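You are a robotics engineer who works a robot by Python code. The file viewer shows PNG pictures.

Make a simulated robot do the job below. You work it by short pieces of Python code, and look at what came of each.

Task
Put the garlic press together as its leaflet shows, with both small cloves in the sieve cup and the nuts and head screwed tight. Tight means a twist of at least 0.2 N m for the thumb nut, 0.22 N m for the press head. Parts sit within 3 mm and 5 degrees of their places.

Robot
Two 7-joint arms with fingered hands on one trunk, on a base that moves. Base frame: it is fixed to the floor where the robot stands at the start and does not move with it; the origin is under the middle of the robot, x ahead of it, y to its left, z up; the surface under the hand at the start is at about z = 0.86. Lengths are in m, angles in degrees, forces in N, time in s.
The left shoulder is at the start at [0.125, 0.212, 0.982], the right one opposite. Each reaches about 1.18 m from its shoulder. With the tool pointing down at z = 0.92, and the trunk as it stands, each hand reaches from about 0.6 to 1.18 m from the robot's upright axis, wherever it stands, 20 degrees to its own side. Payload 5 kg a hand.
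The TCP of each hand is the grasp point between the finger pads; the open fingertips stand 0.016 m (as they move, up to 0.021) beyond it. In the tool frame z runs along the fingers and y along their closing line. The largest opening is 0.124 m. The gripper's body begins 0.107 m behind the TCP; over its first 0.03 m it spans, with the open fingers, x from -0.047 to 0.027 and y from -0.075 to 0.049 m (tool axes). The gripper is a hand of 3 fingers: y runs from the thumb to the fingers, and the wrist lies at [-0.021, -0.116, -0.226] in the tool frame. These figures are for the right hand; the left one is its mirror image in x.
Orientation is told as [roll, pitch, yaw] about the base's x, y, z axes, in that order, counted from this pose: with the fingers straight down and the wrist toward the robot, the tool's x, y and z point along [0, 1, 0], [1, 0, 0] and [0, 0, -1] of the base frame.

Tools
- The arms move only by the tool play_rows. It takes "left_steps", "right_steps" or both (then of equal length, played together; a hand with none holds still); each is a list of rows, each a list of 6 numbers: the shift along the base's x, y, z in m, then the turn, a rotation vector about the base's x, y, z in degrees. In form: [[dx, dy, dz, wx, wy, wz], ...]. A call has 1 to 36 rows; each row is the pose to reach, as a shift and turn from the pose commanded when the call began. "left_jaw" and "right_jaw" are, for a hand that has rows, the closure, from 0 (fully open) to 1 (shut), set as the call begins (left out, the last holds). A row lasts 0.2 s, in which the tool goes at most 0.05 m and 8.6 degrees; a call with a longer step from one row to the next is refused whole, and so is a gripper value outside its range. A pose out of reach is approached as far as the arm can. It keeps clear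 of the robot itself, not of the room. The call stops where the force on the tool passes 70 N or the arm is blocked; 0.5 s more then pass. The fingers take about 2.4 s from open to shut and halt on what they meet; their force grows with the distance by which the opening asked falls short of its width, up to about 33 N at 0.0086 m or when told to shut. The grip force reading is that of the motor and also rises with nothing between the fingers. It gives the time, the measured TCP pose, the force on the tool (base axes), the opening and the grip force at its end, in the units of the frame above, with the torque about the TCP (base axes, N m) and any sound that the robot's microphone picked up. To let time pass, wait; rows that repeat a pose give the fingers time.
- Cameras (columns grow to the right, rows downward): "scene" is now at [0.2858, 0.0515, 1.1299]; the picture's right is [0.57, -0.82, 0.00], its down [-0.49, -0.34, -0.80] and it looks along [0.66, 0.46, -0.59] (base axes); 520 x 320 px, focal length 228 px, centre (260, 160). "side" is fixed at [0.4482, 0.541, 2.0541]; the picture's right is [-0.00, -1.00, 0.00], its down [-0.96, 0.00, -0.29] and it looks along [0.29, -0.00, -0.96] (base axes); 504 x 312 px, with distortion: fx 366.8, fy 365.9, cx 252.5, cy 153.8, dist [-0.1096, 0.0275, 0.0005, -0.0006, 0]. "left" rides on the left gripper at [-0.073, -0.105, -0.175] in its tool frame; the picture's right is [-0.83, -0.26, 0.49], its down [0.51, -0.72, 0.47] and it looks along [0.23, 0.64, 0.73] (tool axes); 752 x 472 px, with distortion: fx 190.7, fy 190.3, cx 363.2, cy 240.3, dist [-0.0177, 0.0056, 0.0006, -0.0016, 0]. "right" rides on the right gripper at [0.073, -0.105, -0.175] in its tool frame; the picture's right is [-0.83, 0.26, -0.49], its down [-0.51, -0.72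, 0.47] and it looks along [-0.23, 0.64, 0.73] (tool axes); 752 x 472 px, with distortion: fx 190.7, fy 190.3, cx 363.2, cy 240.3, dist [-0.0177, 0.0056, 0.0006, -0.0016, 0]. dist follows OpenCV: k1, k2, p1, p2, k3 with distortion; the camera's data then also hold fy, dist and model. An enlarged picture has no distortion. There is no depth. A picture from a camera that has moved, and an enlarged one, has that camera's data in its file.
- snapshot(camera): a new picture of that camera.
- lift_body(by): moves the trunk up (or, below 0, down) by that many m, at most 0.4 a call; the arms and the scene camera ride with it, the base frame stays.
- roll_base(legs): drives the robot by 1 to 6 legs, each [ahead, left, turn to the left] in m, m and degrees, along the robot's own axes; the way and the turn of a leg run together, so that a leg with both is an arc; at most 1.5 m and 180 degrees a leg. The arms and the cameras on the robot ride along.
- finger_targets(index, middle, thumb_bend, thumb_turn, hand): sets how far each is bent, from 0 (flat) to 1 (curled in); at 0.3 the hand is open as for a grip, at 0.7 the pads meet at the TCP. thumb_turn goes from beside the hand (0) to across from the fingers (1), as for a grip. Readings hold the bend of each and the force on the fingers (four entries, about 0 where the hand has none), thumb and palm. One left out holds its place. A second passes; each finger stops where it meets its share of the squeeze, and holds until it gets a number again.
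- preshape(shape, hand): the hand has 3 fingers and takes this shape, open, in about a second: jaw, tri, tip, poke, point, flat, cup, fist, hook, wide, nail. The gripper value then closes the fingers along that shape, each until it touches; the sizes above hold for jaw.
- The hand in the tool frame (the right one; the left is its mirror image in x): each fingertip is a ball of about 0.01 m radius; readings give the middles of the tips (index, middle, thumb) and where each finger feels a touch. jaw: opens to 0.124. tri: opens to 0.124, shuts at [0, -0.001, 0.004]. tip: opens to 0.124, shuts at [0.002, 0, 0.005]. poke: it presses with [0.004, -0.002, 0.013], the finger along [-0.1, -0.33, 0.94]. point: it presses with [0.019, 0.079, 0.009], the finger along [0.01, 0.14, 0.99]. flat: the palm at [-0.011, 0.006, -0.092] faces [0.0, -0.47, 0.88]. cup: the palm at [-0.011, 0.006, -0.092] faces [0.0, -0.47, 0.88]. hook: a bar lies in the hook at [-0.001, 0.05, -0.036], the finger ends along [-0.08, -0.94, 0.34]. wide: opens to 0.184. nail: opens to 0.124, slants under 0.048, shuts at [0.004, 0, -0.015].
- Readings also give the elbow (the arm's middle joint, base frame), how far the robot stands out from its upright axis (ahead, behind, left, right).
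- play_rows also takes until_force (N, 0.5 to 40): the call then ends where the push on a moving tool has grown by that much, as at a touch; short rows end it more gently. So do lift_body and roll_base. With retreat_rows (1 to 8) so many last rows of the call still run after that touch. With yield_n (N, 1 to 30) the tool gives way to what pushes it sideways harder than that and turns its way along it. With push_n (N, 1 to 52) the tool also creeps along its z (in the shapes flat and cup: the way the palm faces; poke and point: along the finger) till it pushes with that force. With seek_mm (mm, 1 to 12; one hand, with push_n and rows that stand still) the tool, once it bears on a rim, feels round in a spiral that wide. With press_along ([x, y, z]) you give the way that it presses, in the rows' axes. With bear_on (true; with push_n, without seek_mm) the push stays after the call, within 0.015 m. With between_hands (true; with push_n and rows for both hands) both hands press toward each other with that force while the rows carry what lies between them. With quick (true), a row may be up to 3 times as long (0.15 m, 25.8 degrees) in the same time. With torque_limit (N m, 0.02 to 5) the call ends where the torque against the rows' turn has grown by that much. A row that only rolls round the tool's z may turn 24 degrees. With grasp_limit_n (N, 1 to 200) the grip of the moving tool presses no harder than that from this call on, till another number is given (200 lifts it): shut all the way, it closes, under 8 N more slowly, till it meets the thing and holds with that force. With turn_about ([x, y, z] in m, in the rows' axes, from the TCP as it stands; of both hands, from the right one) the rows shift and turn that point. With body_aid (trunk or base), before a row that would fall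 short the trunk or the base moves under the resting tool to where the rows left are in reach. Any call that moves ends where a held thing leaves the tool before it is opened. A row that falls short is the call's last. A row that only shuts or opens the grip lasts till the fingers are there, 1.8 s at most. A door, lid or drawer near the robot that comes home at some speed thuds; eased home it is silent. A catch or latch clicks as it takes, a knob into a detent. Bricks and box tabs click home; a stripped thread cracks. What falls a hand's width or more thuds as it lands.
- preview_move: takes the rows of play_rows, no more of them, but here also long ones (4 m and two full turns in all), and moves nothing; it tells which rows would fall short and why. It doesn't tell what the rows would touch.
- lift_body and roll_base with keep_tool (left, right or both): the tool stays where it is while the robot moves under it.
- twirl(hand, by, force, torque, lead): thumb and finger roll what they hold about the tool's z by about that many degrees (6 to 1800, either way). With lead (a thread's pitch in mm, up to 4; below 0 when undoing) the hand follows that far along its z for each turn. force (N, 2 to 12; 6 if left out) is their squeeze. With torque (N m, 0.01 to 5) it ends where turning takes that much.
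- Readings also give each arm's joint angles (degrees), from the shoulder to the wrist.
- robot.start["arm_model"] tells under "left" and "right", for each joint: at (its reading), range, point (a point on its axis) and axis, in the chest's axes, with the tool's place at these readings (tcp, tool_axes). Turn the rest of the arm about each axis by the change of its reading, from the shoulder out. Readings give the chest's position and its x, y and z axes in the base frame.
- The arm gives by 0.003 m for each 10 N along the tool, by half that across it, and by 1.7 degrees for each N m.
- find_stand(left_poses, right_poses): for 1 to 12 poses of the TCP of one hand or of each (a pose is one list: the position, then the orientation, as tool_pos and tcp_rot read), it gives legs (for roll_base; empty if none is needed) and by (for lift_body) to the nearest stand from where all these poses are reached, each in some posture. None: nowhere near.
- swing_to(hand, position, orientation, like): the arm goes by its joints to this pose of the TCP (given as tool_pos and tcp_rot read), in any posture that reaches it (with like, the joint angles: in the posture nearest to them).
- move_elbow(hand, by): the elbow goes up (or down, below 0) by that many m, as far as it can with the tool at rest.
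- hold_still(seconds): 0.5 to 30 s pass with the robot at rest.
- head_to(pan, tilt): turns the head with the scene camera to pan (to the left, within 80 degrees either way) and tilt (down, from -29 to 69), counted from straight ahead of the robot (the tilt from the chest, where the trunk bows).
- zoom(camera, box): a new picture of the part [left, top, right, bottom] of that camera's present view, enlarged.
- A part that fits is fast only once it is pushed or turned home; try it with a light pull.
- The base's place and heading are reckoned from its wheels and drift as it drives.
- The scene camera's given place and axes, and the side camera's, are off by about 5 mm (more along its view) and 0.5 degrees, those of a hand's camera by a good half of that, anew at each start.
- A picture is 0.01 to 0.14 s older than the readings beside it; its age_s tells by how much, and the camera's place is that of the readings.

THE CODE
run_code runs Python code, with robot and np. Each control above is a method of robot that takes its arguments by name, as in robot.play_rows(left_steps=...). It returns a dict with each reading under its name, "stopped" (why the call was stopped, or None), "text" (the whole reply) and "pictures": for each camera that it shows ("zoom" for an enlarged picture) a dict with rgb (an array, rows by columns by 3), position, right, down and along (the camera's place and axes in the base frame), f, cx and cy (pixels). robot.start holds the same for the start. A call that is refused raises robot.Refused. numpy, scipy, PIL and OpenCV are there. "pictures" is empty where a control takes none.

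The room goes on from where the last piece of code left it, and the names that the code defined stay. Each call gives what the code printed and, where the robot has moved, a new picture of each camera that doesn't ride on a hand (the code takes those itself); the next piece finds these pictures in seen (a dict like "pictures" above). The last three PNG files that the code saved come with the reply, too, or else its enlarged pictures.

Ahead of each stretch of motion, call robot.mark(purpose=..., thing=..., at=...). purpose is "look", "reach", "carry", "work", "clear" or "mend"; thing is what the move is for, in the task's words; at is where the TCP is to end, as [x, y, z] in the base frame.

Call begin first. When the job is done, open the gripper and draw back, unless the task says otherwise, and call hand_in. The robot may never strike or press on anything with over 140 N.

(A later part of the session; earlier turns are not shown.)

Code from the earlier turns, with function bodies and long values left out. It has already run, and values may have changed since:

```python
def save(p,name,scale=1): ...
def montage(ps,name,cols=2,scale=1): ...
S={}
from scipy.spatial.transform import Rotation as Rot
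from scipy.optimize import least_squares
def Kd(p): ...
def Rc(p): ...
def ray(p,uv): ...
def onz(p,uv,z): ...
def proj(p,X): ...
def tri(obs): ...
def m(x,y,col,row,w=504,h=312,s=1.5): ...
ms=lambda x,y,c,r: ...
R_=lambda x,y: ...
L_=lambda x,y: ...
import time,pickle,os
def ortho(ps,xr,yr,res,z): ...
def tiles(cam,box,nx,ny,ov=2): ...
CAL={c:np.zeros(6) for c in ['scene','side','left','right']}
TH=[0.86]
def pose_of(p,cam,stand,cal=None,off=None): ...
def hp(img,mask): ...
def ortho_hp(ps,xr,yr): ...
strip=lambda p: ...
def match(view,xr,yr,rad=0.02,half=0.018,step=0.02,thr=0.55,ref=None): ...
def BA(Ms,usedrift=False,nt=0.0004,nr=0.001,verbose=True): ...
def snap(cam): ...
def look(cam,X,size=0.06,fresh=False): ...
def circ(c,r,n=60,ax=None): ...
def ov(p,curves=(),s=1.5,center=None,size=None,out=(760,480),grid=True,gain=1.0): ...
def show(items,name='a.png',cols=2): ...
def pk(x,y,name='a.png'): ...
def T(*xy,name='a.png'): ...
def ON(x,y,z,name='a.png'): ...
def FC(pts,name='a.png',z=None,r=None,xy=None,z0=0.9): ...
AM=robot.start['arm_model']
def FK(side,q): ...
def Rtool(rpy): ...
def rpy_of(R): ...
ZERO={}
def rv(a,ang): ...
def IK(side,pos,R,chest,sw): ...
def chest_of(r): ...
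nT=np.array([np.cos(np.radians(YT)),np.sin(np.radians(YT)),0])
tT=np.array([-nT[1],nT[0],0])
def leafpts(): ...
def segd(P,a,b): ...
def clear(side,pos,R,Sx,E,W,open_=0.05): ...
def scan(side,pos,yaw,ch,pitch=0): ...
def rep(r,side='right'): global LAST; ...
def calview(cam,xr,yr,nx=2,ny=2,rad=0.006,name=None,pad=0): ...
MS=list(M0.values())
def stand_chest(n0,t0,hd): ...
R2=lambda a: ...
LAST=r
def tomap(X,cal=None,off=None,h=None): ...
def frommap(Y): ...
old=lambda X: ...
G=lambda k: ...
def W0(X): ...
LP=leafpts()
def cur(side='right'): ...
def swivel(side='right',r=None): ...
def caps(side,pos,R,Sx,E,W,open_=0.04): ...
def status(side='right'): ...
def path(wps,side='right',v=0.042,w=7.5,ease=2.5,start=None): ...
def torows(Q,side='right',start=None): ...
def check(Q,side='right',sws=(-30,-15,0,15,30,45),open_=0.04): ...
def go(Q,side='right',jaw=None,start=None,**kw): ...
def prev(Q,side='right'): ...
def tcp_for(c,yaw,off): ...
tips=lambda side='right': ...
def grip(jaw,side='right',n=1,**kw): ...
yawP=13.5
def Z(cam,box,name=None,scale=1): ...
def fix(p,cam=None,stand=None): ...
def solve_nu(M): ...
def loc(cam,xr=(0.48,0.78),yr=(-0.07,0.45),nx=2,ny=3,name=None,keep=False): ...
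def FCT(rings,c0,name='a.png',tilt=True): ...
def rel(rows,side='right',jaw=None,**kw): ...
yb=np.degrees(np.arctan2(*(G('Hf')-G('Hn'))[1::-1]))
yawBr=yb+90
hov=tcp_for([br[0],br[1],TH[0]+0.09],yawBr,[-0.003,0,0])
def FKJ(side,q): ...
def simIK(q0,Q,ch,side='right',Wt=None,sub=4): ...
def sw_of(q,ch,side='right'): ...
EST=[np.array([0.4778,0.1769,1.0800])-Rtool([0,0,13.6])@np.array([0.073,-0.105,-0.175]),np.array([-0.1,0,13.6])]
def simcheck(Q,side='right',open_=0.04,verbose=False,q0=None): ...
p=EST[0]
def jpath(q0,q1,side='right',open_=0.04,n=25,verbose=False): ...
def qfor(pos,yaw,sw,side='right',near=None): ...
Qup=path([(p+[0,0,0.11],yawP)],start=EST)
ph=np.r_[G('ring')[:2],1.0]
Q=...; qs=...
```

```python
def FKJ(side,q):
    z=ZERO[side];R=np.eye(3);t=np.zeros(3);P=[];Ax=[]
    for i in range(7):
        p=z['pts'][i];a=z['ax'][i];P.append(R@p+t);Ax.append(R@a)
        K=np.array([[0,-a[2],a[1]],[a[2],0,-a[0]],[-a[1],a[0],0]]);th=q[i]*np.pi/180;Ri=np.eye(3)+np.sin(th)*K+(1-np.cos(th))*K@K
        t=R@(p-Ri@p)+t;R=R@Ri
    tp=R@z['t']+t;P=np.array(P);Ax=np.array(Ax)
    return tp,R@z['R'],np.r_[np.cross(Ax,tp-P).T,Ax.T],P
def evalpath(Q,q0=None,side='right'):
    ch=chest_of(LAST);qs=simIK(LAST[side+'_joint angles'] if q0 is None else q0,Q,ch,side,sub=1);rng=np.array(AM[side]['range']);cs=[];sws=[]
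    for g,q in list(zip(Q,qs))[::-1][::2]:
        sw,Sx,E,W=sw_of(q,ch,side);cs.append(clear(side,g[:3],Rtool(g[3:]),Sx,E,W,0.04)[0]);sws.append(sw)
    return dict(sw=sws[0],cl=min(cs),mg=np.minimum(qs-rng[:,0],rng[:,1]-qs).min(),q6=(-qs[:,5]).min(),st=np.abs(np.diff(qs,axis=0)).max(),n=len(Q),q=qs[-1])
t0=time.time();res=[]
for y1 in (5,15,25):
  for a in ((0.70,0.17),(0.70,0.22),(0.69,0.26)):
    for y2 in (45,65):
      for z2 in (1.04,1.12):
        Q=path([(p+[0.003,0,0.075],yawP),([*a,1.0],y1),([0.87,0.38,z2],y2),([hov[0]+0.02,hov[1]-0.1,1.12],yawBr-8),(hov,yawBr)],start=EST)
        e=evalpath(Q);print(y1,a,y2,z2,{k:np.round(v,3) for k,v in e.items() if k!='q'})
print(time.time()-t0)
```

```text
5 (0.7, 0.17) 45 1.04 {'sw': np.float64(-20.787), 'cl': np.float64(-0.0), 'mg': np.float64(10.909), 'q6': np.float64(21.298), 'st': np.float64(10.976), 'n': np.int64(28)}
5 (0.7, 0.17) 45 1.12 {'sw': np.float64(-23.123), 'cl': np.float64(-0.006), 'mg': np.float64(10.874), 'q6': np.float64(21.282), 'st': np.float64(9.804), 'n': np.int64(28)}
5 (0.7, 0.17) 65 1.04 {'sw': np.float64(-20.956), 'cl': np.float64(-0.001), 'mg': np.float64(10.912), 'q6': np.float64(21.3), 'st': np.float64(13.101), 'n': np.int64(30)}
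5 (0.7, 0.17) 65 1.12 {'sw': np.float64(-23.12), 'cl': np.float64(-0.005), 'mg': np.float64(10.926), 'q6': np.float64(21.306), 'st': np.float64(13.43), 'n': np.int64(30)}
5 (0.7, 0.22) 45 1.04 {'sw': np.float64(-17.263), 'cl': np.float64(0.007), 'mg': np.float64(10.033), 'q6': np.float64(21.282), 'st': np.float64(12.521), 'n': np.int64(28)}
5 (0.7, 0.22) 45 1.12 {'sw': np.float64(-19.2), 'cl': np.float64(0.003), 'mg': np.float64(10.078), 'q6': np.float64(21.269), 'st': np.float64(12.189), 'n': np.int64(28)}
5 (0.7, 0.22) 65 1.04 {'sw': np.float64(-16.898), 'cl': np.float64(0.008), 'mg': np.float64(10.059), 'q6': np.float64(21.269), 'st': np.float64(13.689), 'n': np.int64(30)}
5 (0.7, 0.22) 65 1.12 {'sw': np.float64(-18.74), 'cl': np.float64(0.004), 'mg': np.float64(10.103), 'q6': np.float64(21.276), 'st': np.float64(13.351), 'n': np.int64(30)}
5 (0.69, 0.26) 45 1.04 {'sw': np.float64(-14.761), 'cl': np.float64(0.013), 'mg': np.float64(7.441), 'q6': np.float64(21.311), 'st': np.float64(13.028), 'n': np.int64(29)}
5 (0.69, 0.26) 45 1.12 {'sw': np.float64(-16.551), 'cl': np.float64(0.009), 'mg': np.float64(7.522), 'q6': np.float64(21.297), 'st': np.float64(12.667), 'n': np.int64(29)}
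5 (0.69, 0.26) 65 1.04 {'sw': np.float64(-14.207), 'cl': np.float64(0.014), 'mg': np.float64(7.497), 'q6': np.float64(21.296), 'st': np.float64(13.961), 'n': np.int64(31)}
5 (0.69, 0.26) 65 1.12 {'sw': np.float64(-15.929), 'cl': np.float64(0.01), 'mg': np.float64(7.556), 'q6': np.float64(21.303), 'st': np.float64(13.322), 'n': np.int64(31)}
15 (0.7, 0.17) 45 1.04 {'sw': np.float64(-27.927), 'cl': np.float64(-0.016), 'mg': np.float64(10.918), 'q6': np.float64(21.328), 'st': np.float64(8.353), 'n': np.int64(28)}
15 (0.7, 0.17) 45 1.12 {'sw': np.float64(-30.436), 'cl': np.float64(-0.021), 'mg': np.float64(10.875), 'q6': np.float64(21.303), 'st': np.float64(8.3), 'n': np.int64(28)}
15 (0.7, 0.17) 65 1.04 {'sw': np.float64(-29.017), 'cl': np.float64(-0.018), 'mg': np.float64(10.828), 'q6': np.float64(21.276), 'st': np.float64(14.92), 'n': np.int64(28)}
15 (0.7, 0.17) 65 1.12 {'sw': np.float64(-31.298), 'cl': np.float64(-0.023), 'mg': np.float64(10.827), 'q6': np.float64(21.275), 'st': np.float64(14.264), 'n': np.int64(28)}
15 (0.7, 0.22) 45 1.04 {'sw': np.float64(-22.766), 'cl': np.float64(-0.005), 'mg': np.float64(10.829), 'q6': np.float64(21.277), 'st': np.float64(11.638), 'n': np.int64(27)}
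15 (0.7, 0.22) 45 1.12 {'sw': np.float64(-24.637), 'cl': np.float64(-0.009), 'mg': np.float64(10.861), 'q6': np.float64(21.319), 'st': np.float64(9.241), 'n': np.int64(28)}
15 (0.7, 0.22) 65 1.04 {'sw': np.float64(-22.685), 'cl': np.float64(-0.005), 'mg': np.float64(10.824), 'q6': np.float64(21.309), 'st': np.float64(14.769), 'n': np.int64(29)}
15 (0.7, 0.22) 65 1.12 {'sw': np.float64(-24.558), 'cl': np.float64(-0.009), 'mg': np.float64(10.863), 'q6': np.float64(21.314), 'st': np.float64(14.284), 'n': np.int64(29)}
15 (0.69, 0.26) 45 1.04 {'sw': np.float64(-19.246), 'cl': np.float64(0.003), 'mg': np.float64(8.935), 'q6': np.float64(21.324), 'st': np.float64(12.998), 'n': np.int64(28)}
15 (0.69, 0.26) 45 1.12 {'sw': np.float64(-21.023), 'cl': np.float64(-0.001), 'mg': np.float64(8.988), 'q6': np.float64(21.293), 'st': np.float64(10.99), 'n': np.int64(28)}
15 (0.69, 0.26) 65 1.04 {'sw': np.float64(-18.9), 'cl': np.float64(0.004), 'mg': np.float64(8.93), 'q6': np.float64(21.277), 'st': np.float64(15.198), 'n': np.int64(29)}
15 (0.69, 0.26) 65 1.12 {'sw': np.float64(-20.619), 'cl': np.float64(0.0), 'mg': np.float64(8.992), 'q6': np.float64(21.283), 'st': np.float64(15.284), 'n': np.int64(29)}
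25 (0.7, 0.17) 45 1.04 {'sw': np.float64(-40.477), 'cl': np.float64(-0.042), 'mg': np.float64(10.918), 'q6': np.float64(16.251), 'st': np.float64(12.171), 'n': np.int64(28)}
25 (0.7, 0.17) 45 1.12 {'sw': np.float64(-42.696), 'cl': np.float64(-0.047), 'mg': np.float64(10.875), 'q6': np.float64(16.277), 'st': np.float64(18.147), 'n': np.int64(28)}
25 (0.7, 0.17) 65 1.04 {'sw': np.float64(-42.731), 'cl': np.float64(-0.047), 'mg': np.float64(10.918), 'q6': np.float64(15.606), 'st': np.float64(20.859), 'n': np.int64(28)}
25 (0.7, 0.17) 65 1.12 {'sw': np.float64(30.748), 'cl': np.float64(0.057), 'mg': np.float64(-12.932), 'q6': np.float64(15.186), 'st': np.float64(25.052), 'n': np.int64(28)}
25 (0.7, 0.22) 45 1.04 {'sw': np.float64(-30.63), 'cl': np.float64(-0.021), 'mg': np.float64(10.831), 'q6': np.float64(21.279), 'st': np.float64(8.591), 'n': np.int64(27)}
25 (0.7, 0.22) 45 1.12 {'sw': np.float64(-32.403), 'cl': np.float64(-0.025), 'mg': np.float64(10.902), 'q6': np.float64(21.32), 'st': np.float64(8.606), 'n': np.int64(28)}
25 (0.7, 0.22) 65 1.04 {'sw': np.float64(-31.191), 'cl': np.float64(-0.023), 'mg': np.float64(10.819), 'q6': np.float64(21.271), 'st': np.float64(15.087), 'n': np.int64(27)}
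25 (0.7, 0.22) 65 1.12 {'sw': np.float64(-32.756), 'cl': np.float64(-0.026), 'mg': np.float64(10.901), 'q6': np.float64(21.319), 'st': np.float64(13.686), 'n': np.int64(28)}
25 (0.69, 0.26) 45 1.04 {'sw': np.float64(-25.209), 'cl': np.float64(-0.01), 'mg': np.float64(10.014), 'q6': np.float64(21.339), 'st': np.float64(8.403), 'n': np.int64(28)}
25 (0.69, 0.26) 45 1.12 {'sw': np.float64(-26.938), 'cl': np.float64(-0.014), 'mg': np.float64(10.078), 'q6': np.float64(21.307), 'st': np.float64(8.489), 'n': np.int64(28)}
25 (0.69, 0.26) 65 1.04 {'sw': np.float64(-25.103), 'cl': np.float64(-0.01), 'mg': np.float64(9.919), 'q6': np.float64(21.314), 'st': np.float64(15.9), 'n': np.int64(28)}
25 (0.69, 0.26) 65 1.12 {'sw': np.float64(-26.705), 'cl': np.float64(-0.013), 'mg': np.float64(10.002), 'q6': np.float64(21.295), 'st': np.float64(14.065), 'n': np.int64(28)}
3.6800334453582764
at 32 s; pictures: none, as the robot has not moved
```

```python
_path=path
def path(wps,side='right',start=None,**kw): return _path(wps,side,start=start if start is not None else (EST if side=='right' else None),**kw)
def go(Q,side='right',jaw=None,**kw):
    rows=torows(Q,side,EST if side=='right' else None); assert len(rows)<=36,len(rows)
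    if jaw is not None: kw[side+'_jaw']=float(jaw)
    r=robot.play_rows(**{side+'_steps':rows},**kw); rep(r,side); status(side)
    if side=='right':
        if r['stopped'] is None: EST[:]=[Q[-1][:3].copy(),Q[-1][3:].copy()]
        else: EST[:]=[cur()[0],np.array(r['right_tcp_rot'],float)]
        print('   reading - est mm',((cur()[0]-EST[0])*1000).round(1))
    return r
def rel(rows,side='right',jaw=None,**kw):
    rows=[[float(a) for a in (list(r)+[0]*6)[:6]] for r in rows]
    if jaw is not None: kw[side+'_jaw']=float(jaw)
    p0=cur(side)[0]; r=robot.play_rows(**{side+'_steps':rows},**kw); rep(r,side); status(side); print('   moved mm',((cur(side)[0]-p0)*1000).round(1))
    if side=='right':
        if r['stopped'] is None and not any(k in kw for k in ('push_n','yield_n','turn_about')): EST[:]=[EST[0]+rows[-1][:3],rpy_of(Rot.from_rotvec(rows[-1][3:],degrees=True).as_matrix()@Rtool(EST[1]))]
        else: EST[:]=[cur()[0],np.array(r['right_tcp_rot'],float)]
    return r
CAMOFF=np.array([0.073,-0.105,-0.175])
def vis_tcp(update=True):
    s=S['right'];n=s['nu'];R=Rot.from_rotvec(n[3:]).as_matrix()@cur()[1]
    t=np.array(s['position'])+n[:3]-R@CAMOFF; print('   vision tcp',t,'minus est mm',((t-EST[0])*1000).round(1),'minus reading',((t-cur()[0])*1000).round(1),'rpy',rpy_of(R).round(2))
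    if update: EST[:]=[t,rpy_of(R)]
    return t
hi=np.r_[hov[0],hov[1]-0.01,1.09]
Q=path([(p+[0.002,0,0.075],yawP),([0.70,0.20,1.01],12),([0.87,0.38,1.08],58),([hov[0]+0.025,hov[1]-0.17,1.13],yawBr-10),(hi,yawBr)]);simcheck(Q);check(Q,sws=(-40,-25))
robot.mark(purpose='reach',thing='bridge',at=[float(a) for a in hov-[0,0,0.06]])
go(Q,jaw=0.40)
```

```text
rows 26 sw [37, 37, 37, 34, 30, 26, 21, 16, 12, 7, 3, -1, -4, -8, -11, -13, -16, -17, -19, -20, -21, -22, -23, -23, -23, -23] 
  min clear 0.060 wall_fore row 26 margins [ 91.  29.  41.  11.  69.  41. 101.] min|q6| 21.0 max step [ 6.  5.  8.  4.  8.  5. 13.] end [ 79.  26. -65.  81.  92. -72. -38.]
  sw -40 min clear 0.028 leaf_fore at row 26/26; end 0.028; rows w/o IK 0
  sw -25 min clear 0.060 wall_fore at row 26/26; end 0.060; rows w/o IK 0
stopped None | time 37.4 | tool_pos [0.8199, 0.82, 1.0916] | tcp_rot [-0.1, -0.1, 104.1] | contact_force [-0.7, -0.2, 0.9] | moment [0.02, 0.05, -0.03] | grip_width 0.0735 | grasp_force 0.0 | joint angles [78.4, 26.0, -64.1, 81.4, 91.3, -73.0, -38.0] | elbow [0.6667, 0.3253, 1.2308] | chest position [0.1284, 0.5613, 1.377]
   >> ["right joints allow a turn about the tool's z of: [200.0, -130.0]"]
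   swivel -24 clearance 0.060 wall_fore tips [[0.0083, 0.0461, 0.0049], [-0.0156, 0.0472, 0.0053], [0.0003, -0.0479, 0.0038]] ff [0.1, 0.0, 0.0, 0.0, 0.0, 0.0]
   reading - est mm [-1.3  0.6  1.6]
at 37 s; pictures: scene, side
```

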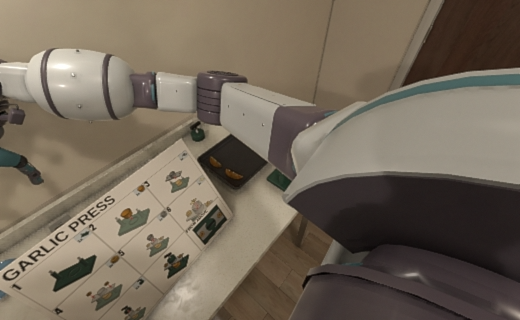

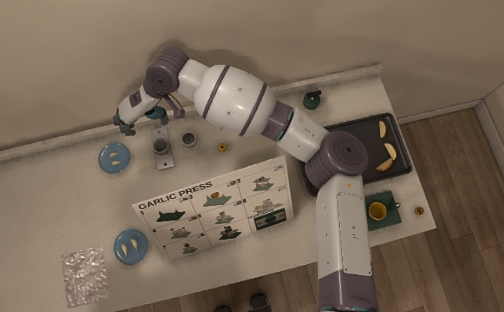

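```python
o,E,W=IK('right',EST[0],Rtool(EST[1]),chest_of(LAST),23);print([q.round(0) for m_,q in o],E)
by=float(E[2]-swivel()[2][2]);print(by)
r=robot.move_elbow(hand='right',by=round(by,3));rep(r);status()
Q=path([(hov,yawBr)],v=0.035);simcheck(Q);simcheck(path([(hov-[0,0,0.062],yawBr)]));
```

```text
[array([ 111.,   26., -116.,   81.,  135.,  -44.,  -52.]), array([ 111.,   26., -116.,   81.,  -45.,   44.,  128.])] [0.6858 0.3323 1.4489]
0.21538754782315683
stopped None | time 39.3 | tool_pos [0.8212, 0.82, 1.0917] | tcp_rot [-0.1, -0.1, 104.1] | contact_force [-0.2, -0.6, -0.5] | moment [-0.01, 0.01, 0.0] | grip_width 0.0735 | grasp_force 0.1 | joint angles [110.5, 25.9, -116.2, 81.3, 134.8, -43.9, -52.4] | elbow [0.6891, 0.3332, 1.4486] | chest position [0.1279, 0.5625, 1.3751]
   swivel 23 clearance 0.059 wall_fore tips [[0.0083, 0.0461, 0.0049], [-0.0156, 0.0472, 0.0053], [0.0003, -0.0479, 0.0038]] ff [0.0, 0.0, 0.0, 0.0, 0.1, 0.0]
rows 7 sw [23, 23, 23, 23, 23, 23, 23] 
  min clear 0.057 wall_fore row 7 margins [ 60.  46.  30.  63.  29.  71. 114.] min|q6| 38.0 max step [2. 1. 0. 2. 0. 1. 1.] end [ 100.   23. -117.   75.  133.  -38.  -58.]
rows 8 sw [23, 23, 23, 23, 23, 23, 22, 22] 
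  min clear 0.056 leaf_barrel row 8 margins [ 60.  44.  30.  63.  29.  71. 110.] min|q6| 36.0 max step [3. 1. 0. 2. 1. 2. 2.] end [  94.   21. -117.   71.  133.  -36.  -62.]
at 39 s; pictures: scene, side
```

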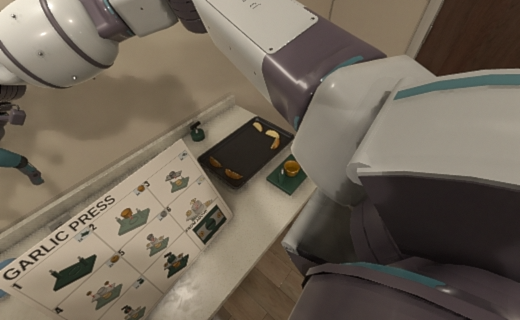

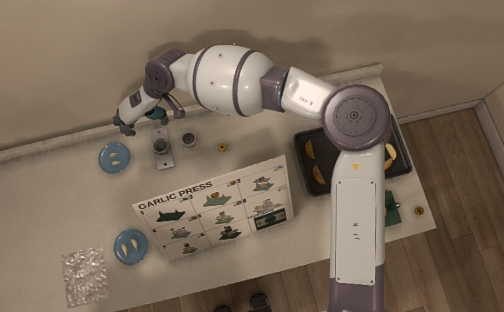

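```python
br=G('bridge');hov=tcp_for([br[0],br[1],TH[0]+0.075],yawBr,[-0.003,0,0])
go(path([(hov,yawBr)],v=0.035),jaw=0.45)
loc('right',(0.65,0.95),(0.6,1.1),name='brhover',keep=True);vis_tcp()
for c in ['left','side']:snap(c)
cv=[circ(br,0.026),[G('Hf')],[G('Hn')],*[[t] for t in np.array(LAST['right_fingertips'])@Rtool(EST[1]).T+EST[0]]]
show([ov(look(c,br,0.17),cv) for c in ['right','left','side']]+[ov(S['right'])],'a.png')
```

```text
stopped None | time 41.1 | tool_pos [0.8212, 0.8291, 0.9358] | tcp_rot [-0.1, -0.2, 104.1] | contact_force [0.2, 0.6, -0.3] | moment [-0.01, 0.01, 0.0] | grip_width 0.0678 | grasp_force 0.0 | joint angles [98.2, 22.4, -116.7, 74.3, 132.2, -37.7, -58.6] | elbow [0.6911, 0.3639, 1.3485] | chest position [0.1299, 0.5618, 1.3746]
   >> ["right joints allow a turn about the tool's z of: [30.0, -120.0]"]
   swivel 22 clearance 0.055 wall_fore tips [[0.009, 0.0426, 0.0048], [-0.0159, 0.0437, 0.0051], [-0.0007, -0.0451, 0.004]] ff [0.0, 0.0, 0.0, 0.0, 0.0, 0.0]
   reading - est mm [-0.  -0.3  0.6]
brhover right 114 mean shift mm [0.13 0.52]
   nu [0.55 0.29 0.79] [-0.044  0.09  -0.035] rms 0.06
   vision tcp [0.8231 0.8298 0.9361] minus est mm [1.9 0.4 0.9] minus reading [1.9 0.7 0.3] rpy [ -0.    -0.18 104.06]
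at 41 s; pictures: scene, side, a.png
```

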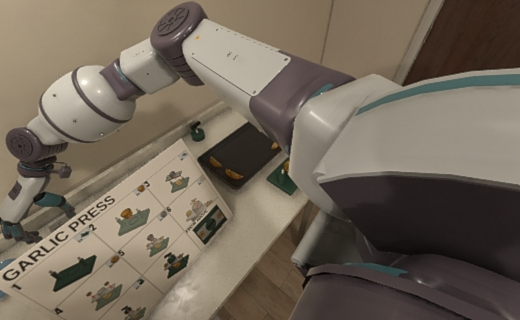

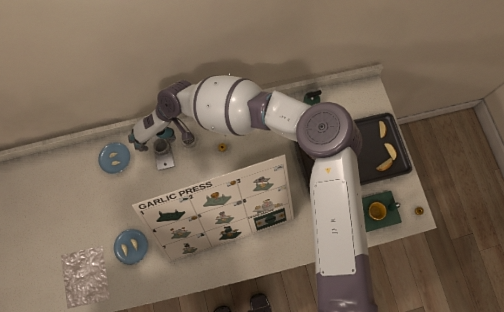

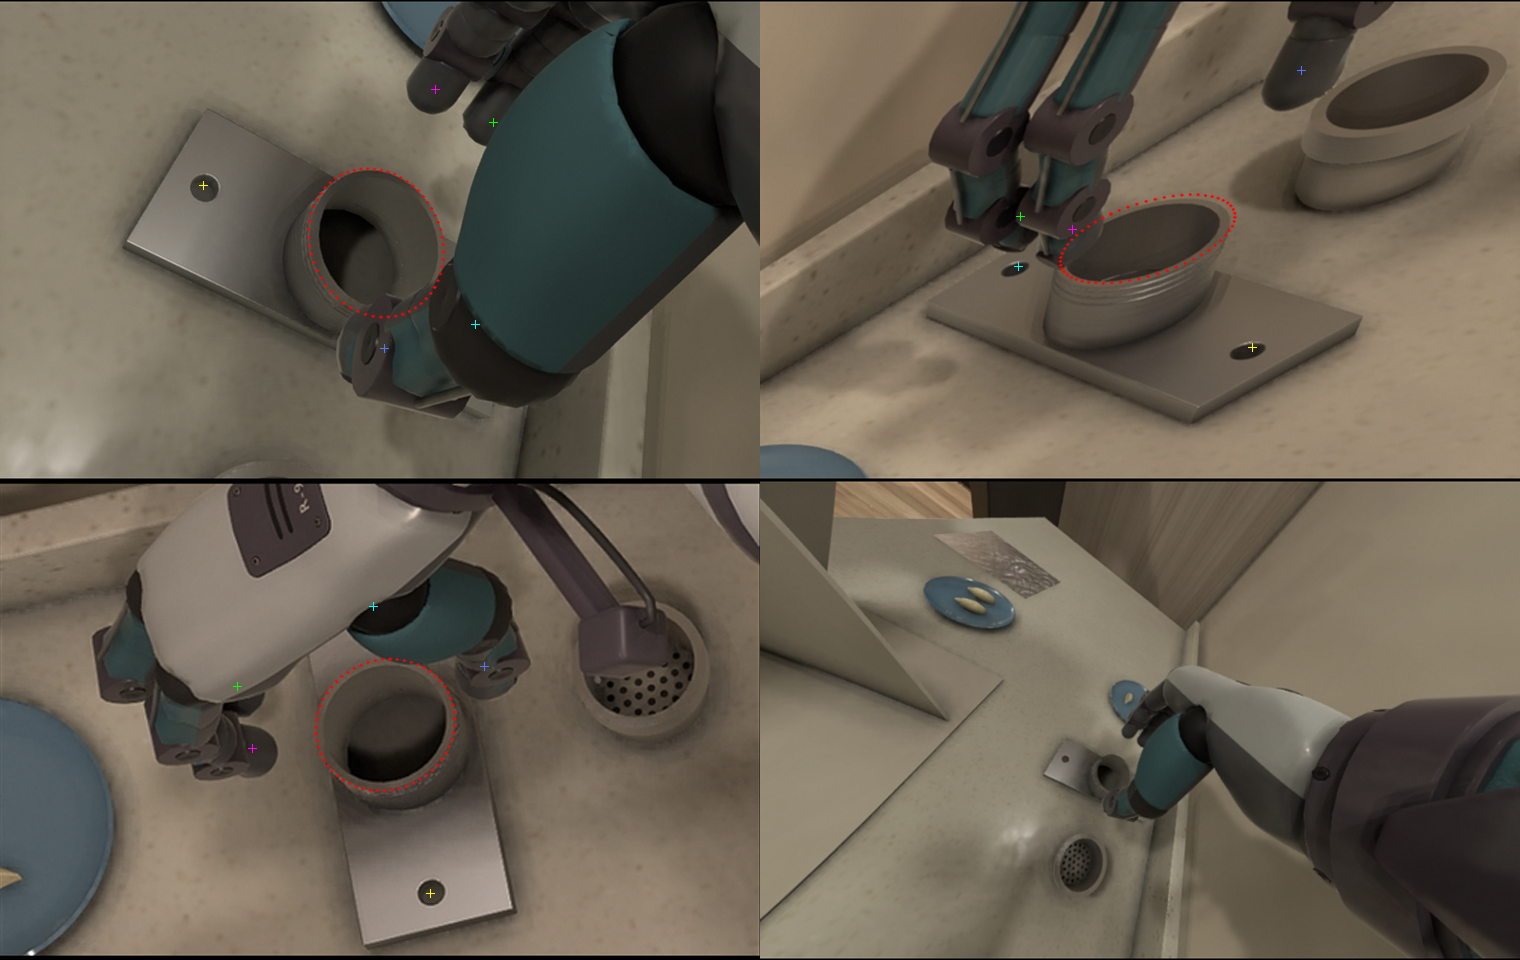

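```python
def reBA():
    BA(MS,usedrift=True,nt=0.0009,nr=0.001,verbose=False); print('right cal',(CAL['right'][:3]*1000).round(2),np.degrees(CAL['right'][3:]).round(2),'h',round(TH[0],4))
reBA(); S['right']['nu']=MS[-1]['nu']; vis_tcp()
br=G('bridge');c=(br+G('Hf')+G('Hn'))/3;print(br,c)
g=tcp_for([c[0],c[1],TH[0]+0.0295],yawBr,[-0.003,-0.0015,0])
go(path([(g,yawBr)],v=0.02))
r=grip(1.0,grasp_limit_n=26);print(r['right_touch'])
loc('right',(0.65,0.95),(0.6,1.1),name='brgrasp',keep=True);vis_tcp(False)
loc('left',(0.5,1.0),(0.6,1.2),2,2,name='left',keep=True);snap('side')
cv=[circ(br,0.026),[G('Hf')],[G('Hn')]]
show([ov(look(c,br-[0,0,0.02],0.15),cv) for c in ['right','left','side']],'a.png')
```

```text
right cal [ 0.85  1.2  -1.99] [-0.03  0.03  0.07] h 0.8603
   vision tcp [0.8229 0.8297 0.9361] minus est mm [-0.2 -0.1 -0. ] minus reading [1.7 0.6 0.3] rpy [ -0.05  -0.19 104.07]
[0.824  0.8301 0.897 ] [0.8237 0.8304 0.8787]
stopped None | time 42.5 | tool_pos [0.8184, 0.8308, 0.8871] | tcp_rot [0.1, 0.0, 104.5] | contact_force [-0.2, -0.3, -0.4] | moment [0.02, -0.02, 0.04] | grip_width 0.0678 | grasp_force 0.1 | joint angles [93.9, 21.0, -116.4, 71.1, 131.9, -36.7, -61.4] | elbow [0.6895, 0.3727, 1.3182] | chest position [0.1277, 0.5611, 1.3755]
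   >> ["right joints allow a turn about the tool's z of: [30.0, -120.0]"]
   swivel 21 clearance 0.055 leaf_barrel tips [[0.009, 0.0426, 0.0048], [-0.0159, 0.0437, 0.0051], [-0.0007, -0.0451, 0.004]] ff [0.1, 0.0, 0.0, 0.0, 0.1, 0.1]
   reading - est mm [-2.  -0.3 -2.7]
stopped None | time 44.0 | tool_pos [0.8183, 0.8306, 0.8871] | tcp_rot [0.1, 0.0, 104.5] | contact_force [-0.3, -0.4, 0.1] | moment [0.03, 0.02, 0.01] | grip_width 0.0414 | grasp_force 26.0 | joint angles [94.0, 21.0, -116.4, 71.2, 131.9, -36.7, -61.4] | elbow [0.6895, 0.3727, 1.3182] | chest position [0.128, 0.5608, 1.3754]
   >> ["right joints allow a turn about the tool's z of: [30.0, -120.0]"]
   swivel 21 clearance 0.055 leaf_barrel tips [[0.0093, 0.0277, 0.0047], [-0.0159, 0.0308, 0.0053], [-0.0001, -0.0325, 0.0034]] ff [8.1, 7.0, 0.0, 0.1, 15.1, 0.1]
[[0.0046, 0.0217, 0.0047], [-0.0139, 0.0233, 0.0051], [-0.001, -0.0262, 0.0038]]
brgrasp right 104 mean shift mm [ 0.66 -0.18]
   nu [ 0.59  0.02 -0.18] [-0.007 -0.015  0.009] rms 0.06
   vision tcp [0.8194 0.8302 0.889 ] minus est mm [-1.  -0.9 -0.8] minus reading [ 1.1 -0.4  1.9] rpy [  0.09   0.01 104.51]
left left 282 mean shift mm [ 0.63 -0.66]
   nu [ 0.4  -0.49 -0.39] [-0.019 -0.033 -0.001] rms 0.1
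at 44 s; pictures: scene, side, a.png
```

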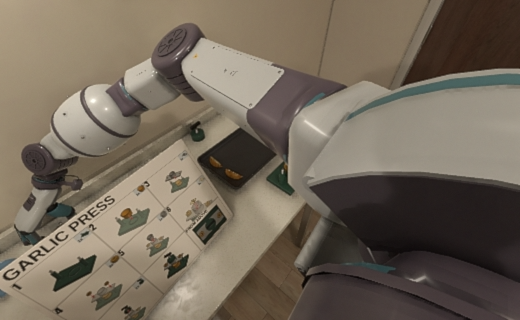

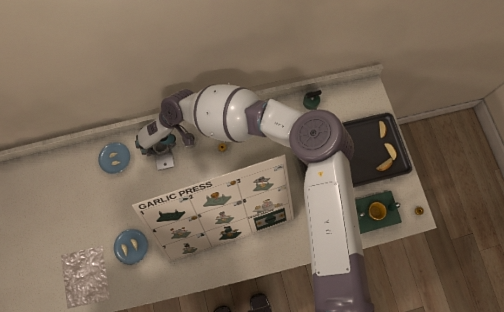

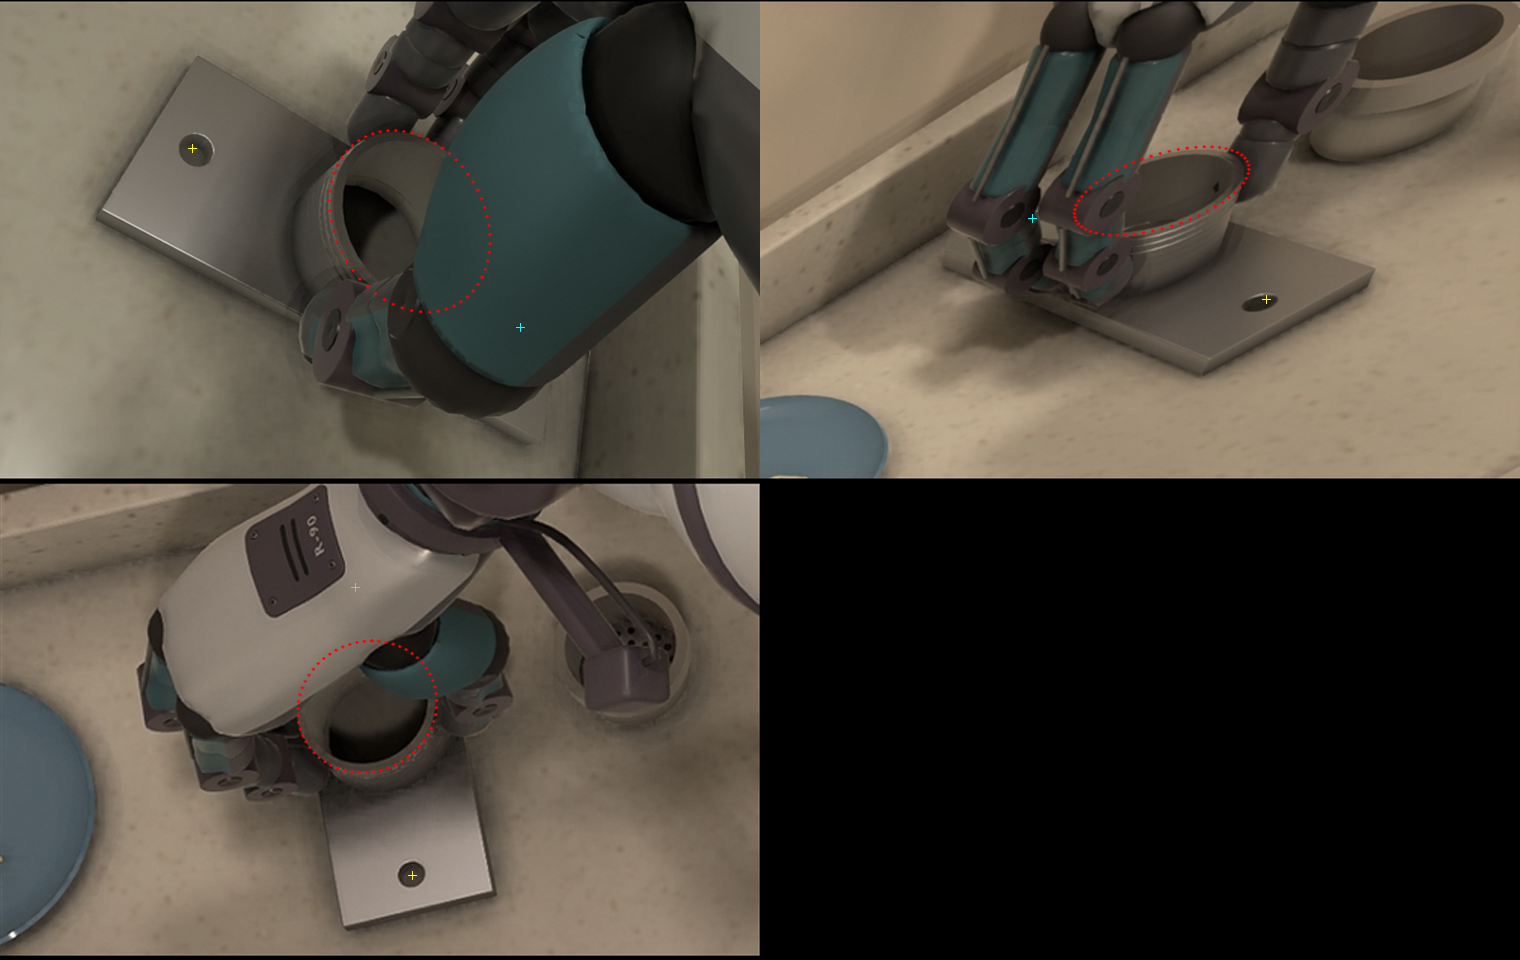

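```python
Hn=T((196,150),(1260,302),(411,874));Ca=T((197,57),(1208,359),(344,924));Cb=T((102,209),(1374,269),(493,891))
for x in (Hn,Ca,Cb): print(x,round(x[0][2]-TH[0],4))
print('width',np.linalg.norm(Ca[0]-Cb[0]),'hole to end',np.linalg.norm((Ca[0]+Cb[0])/2-Hn[0]),'dir',np.degrees(np.arctan2(-(Ca[0]-Cb[0])[0],(Ca[0]-Cb[0])[1])))
t=vis_tcp(True);R=Rtool(EST[1]);u=np.array([np.cos(np.radians(yb)),np.sin(np.radians(yb)),0])
cB=Hn[0]+0.06*u; br_t=R.T@(cB-t); br_yaw=EST[1][2]-yb; print('plate top centre in tool',br_t,br_yaw)
sL,sR=G('sL'),G('sR');sm=(sL+sR)/2;ys=np.degrees(np.arctan2(*(sL-sR)[1::-1]))-90;print(sL,sR,ys,np.linalg.norm(sL-sR))
yawP=ys-90+br_yaw
hov=tcp_for(sm+[0,0,0.008+0.008],yawP,br_t)
p=EST[0]
Q=path([(p+[0,0,0.06],EST[1][2]),([0.85,0.72,1.06],102),([0.875,0.40,1.09],82),([0.72,0.16,1.06],32),([hov[0]+0.01,hov[1],hov[2]+0.045],yawP+1),(hov,yawP)]);simcheck(Q,open_=0.03);print(hov,yawP)
ch=chest_of(LAST)
print('bridge to leaflet',min(segd(LP,q[:3]+Rtool(q[3:])@[0.08,0,0.02],q[:3]+Rtool(q[3:])@[-0.08,0,0.02])-0.03 for q in Q),'to wall',min(1.098-(q[:3]+Rtool(q[3:])@[-0.078,s,0.02])@nT for q in Q for s in(-.03,.03)))
```

```text
(array([0.7665, 0.8168, 0.8682]), array([0.22, 0.  , 0.22])) 0.0079
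(array([0.747 , 0.8413, 0.8675]), array([0.36, 0.22, 0.46])) 0.0072
(array([0.7597, 0.7859, 0.8676]), array([0.47, 0.14, 0.58])) 0.0074
width 0.056835557629172036 hole to end 0.013537127899338643 dir 12.949589574740482
   vision tcp [0.8194 0.8302 0.889 ] minus est mm [-1.  -0.9 -0.8] minus reading [ 1.1 -0.4  1.9] rpy [  0.09   0.01 104.51]
plate top centre in tool [-0.0055 -0.      0.0208] 90.32696221579188
[0.5827 0.1865 0.9522] [0.6103 0.0698 0.9521] 13.345722969747001 0.11987143898255483
rows 27 sw [22, 22, 22, 22, 22, 22, 21, 21, 20, 20, 19, 18, 17, 16, 15, 13, 10, 6, 2, -2, -5, -7, -8, -9, -9, -8, -7] 
  min clear 0.056 wall_fore row 5 margins [ 41.  14.  19.   8.  31.  57. 111.] min|q6| 37.0 max step [3. 7. 4. 5. 8. 2. 8.] end [ 123.  133. -125.  135.   59.  -53.   14.]
[0.5952 0.1335 0.9889] 13.672685185538882
bridge to leaflet 0.06129310039371577 to wall 0.028821063523589263
at 44 s; pictures: none, as the robot has not moved
```

```python
robot.mark(purpose='carry',thing='bridge',at=[float(a) for a in hov-[0,0,0.028]])
go(np.r_[Q,Q[-1:]])
loc('right',name='brplace',keep=True);loc('scene',(0.48,1.1),(-0.07,0.6),2,2);snap('side');vis_tcp()
def bridge_curves(c,yaw,tilt=(0,0)):
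    Rb=Rot.from_euler('xyz',[tilt[0],tilt[1],yaw],degrees=True).as_matrix(); w,l=0.0285,0.0735
    s=np.linspace(-1,1,25)[:,None];e=np.r_[np.c_[s*0+w,s*l,s*0],np.c_[s*0-w,s*l,s*0],np.c_[s[::2]*w,s[::2]*0+l,s[::2]*0],np.c_[s[::2]*w,s[::2]*0-l,s[::2]*0]]
    return [e@Rb.T+c,np.r_[circ(c+Rb@[0,0.06,0],0.005,16),circ(c+Rb@[0,-0.06,0],0.005,16)],circ(c+Rb@[0,0,0.028],0.026,40)]
cB=EST[0]+Rtool(EST[1])@br_t
VV=[look(c,cB,0.16) for c in ['right','scene','side']]+[look('right',cB+0.055*tT,0.07)]
show([ov(p,bridge_curves(cB,ys)+[[sL],[sR]],gain=1.3) for p in VV],'a.png')
```

```text
stopped None | time 50.0 | tool_pos [0.5951, 0.1333, 0.9894] | tcp_rot [-0.3, 0.0, 13.7] | contact_force [-0.1, 0.5, -1.3] | moment [0.01, -0.01, 0.0] | grip_width 0.0382 | grasp_force 26.1 | joint angles [116.3, 129.9, -122.9, 134.4, 57.8, -48.9, 17.7] | elbow [0.0838, -0.0817, 1.2686] | chest position [0.1268, 0.5599, 1.3762]
   >> ["right joints allow a turn about the tool's z of: [130.0, -210.0]"]
   swivel -2 clearance 0.246 leaf_fing tips [[0.0071, 0.0263, 0.0052], [-0.0156, 0.0299, 0.0057], [-0.0001, -0.0325, 0.0034]] ff [14.0, 11.5, 0.1, 0.0, 24.5, 0.0]
   reading - est mm [-0.1 -0.2  0.5]
brplace right 88 mean shift mm [0.31 0.21]
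   nu [0.59 0.54 1.04] [-0.105  0.078  0.033] rms 0.06
None scene 167 mean shift mm [0.4 0.3]
   nu [ 0.36 -0.14  0.05] [ 0.023 -0.001  0.015] rms 0.08
   vision tcp [0.5951 0.1327 0.989 ] minus est mm [-0.1 -0.7  0. ] minus reading [-0.  -0.6 -0.4] rpy [-0.38  0.1  13.73]
at 50 s; pictures: scene, side, a.png
```

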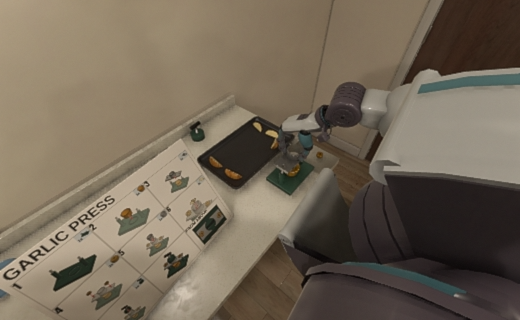

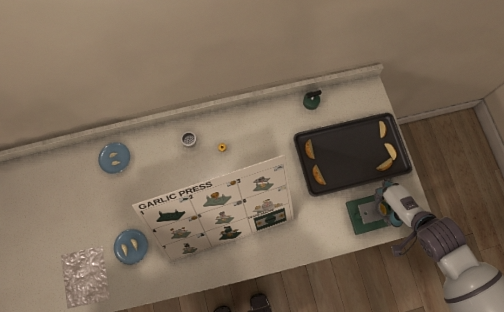

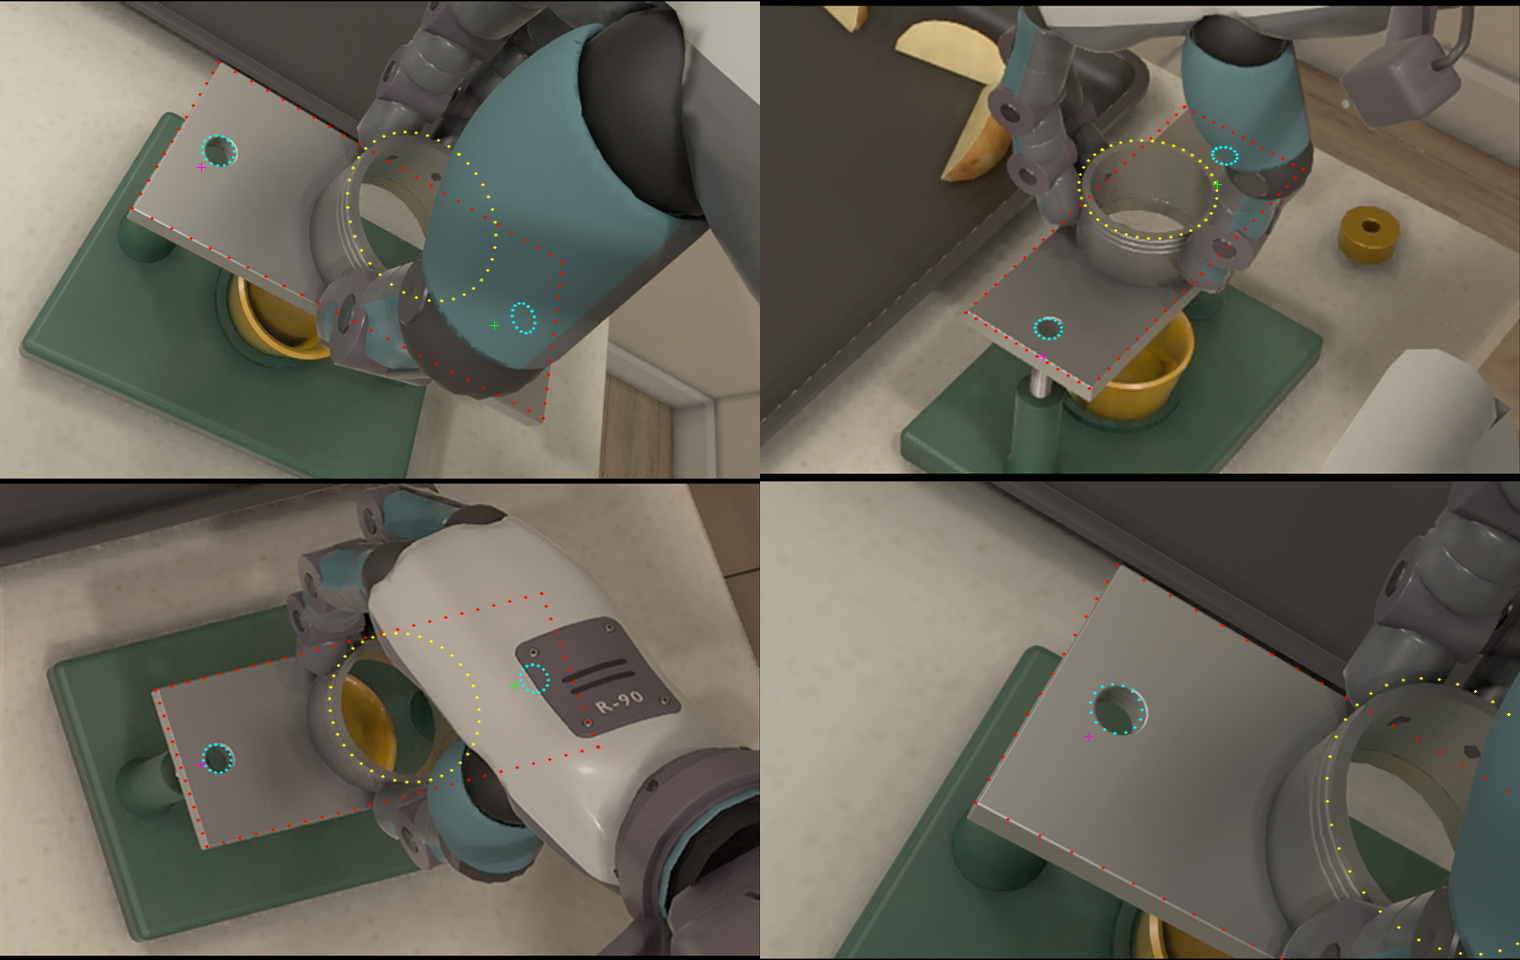

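```python
Rb=rv([0,0,1],np.radians(ys))
items=[]
for c in ['right','scene','side']:
    X=cB+Rb@[0,0.065,0]; items.append(ov(look(c,X,0.075),center=X,size=0.075,out=(520,480),gain=1.3))
X=cB+Rb@[-0.028,-0.07,0];items.append(ov(look('right',X,0.05),center=X,size=0.05,out=(520,480),gain=1.5))
X=cB+Rb@[0.0,-0.02,0.02];items.append(ov(look('scene',X,0.1),center=X,size=0.1,out=(520,480),gain=1.5))
X=cB+[0,0,0.028];items.append(ov(look('right',X,0.07),center=X,size=0.07,out=(520,480),gain=1.5))
show(items,'a.png',3)
```

```text
at 50 s; pictures: a.png
```

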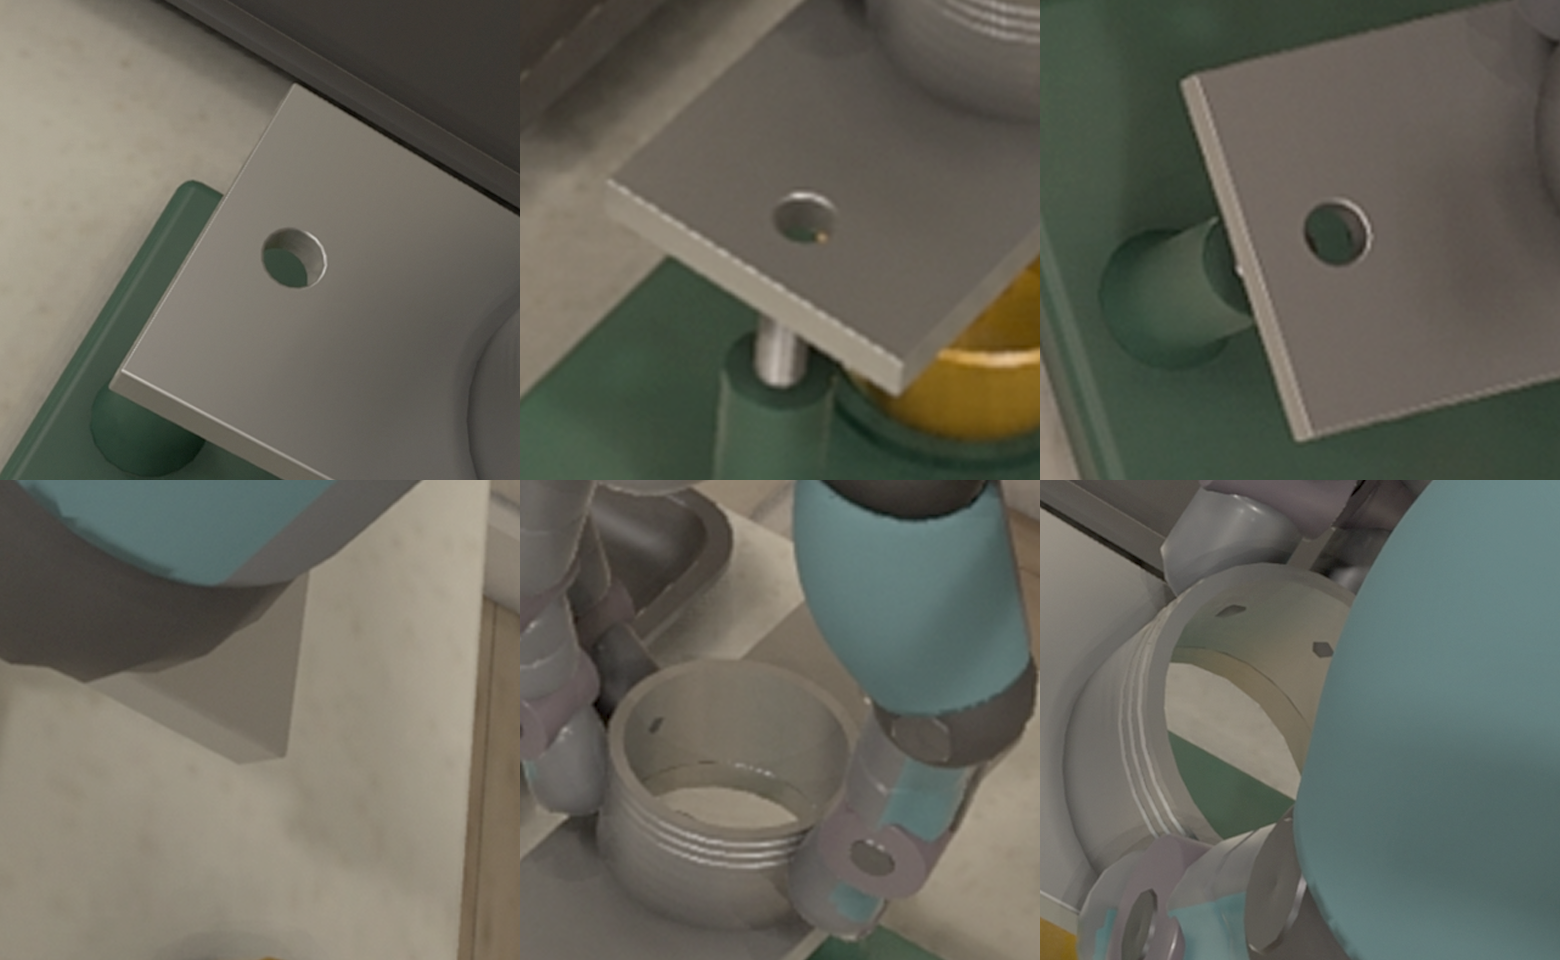

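```python
def fitbridge(pts,rims,c0,name='a.png'):
    PR=[(ray(*pk(x,y,name)),m_) for m_,L in pts for x,y in L]; RR=[ray(*pk(x,y,name)) for x,y in rims]
    def res(x):
        Rb=Rot.from_euler('xyz',x[3:6]).as_matrix();out=[]
        for (o,v),m_ in PR:
            X=x[:3]+Rb@np.array([m_[0]*x[6],m_[1]*x[7] if abs(m_[1])==1 else m_[1],m_[2]]);d=X-o;out.append(d-v*(d@v))
        c=x[:3]+Rb@[0,0,x[8]];ax=Rb[:,2]
        for o,v in RR: P=o+v*((c-o)@ax)/(v@ax);out.append([np.linalg.norm(P-c)-x[9]])
        return np.r_[np.concatenate(out),0.3*(x[6:]-[0.0285,0.0735,0.028,0.023])]
    s=least_squares(res,np.r_[c0,0,0,np.radians(ys),0.0285,0.0735,0.028,0.023],x_scale=0.001);x=s.x;Rb=Rot.from_euler('xyz',x[3:6]).as_matrix()
    print('c',x[:3],'rpy',np.degrees(x[3:6]).round(2),'dims',x[6:],'rms',round(s.fun.std()*1000,2))
    hl,hr=x[:3]+Rb@[0,0.06,-0.008],x[:3]+Rb@[0,-0.06,-0.008];print('stud-hole L',((G('sL')-hl)*1000).round(2),'R',((G('sR')-hr)*1000).round(2));return x,Rb
pts=[((0,0.06,0),[(294,258),(805,216),(1338,232)]),((1,1,0),[(295,85),(610,178),(1196,75)]),((-1,1,0),[(123,370),(903,365),(1311,432)]),((-1,1,-0.008),[(110,388),(899,394)]),((-1,-1,0),[(286,756)]),((-1,-1,-0.008),[(241,764)])]
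rims=[(623,740),(660,688),(730,671),(800,690),(849,745),(760,828),(690,816),(645,783),(1165,690),(1180,625),(1225,585),(1290,577),(1340,600),(1177,770),(1210,830)]
x,Rb=fitbridge(pts,rims,cB)
```

```text
c [0.5955 0.1266 0.9689] rpy [ 0.01 -0.08 12.83] dims [0.0286 0.0733 0.0275 0.0228] rms 0.39
stud-hole L [ 0.49  1.35 -8.8 ] R [ 1.51  1.72 -8.83]
at 50 s; pictures: none, as the robot has not moved
```

```python
t0_=EST[0].copy();R0_=Rtool(EST[1]);b_t=R0_.T@(x[:3]-t0_);b_R=R0_.T@Rb
rel([[0.0006,0.001,-0.003,0,0,0.3],[0.001,0.0015,-0.0065,0,0,0.5]])
loc('right',name='brplace2',keep=True);loc('scene',(0.48,1.1),(-0.07,0.6),2,2);snap('side');vis_tcp()
cB=EST[0]+Rtool(EST[1])@b_t;Rb=Rtool(EST[1])@b_R;e=Rot.from_matrix(Rb).as_euler('xyz',degrees=True);print(e)
print((G('sL')-cB-Rb@[0,0.06,-0.008])*1000,(G('sR')-cB-Rb@[0,-0.06,-0.008])*1000)
X=cB+Rb@[0,0.06,0]
show([ov(look(c,X,0.06),bridge_curves(cB,e[2],e[:2])+[circ(G('sL'),0.0032,14)],center=X,size=0.06,out=(520,480),gain=1.3) for c in ['right','scene','side']],'a.png',3)
```

```text
stopped None | time 50.6 | tool_pos [0.5973, 0.136, 0.9818] | tcp_rot [-0.1, 0.0, 14.2] | contact_force [0.1, 0.3, -2.1] | moment [0.04, 0.0, 0.02] | grip_width 0.0381 | grasp_force 26.1 | joint angles [116.3, 129.4, -123.8, 134.0, 57.5, -48.1, 17.5] | elbow [0.0862, -0.0869, 1.269] | chest position [0.1273, 0.5596, 1.3762]
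   >> ["right joints allow a turn about the tool's z of: [130.0, -210.0]"]
   swivel -1 clearance 0.242 leaf_fing tips [[0.0071, 0.0263, 0.0052], [-0.0156, 0.0299, 0.0057], [-0.0001, -0.0325, 0.0034]] ff [14.0, 11.4, 0.1, 0.1, 24.6, 0.1]
   moved mm [ 2.2  2.7 -7.6]
brplace2 right 85 mean shift mm [-0.19 -1.4 ]
   nu [-0.03 -0.97  0.15] [-0.084  0.013  0.038] rms 0.06
None scene 167 mean shift mm [0.47 0.23]
   nu [ 0.33 -0.17  0.13] [ 0.023 -0.003  0.015] rms 0.07
   vision tcp [0.5969 0.1348 0.9832] minus est mm [0.8 0.6 0.8] minus reading [-0.4 -1.2  1.4] rpy [-0.18  0.03 14.24]
[ 0.218  -0.1424 13.3359]
[-0.8937 -0.7475 -3.258 ] [-0.9043 -0.6188 -2.8536]
at 51 s; pictures: scene, side, a.png
```

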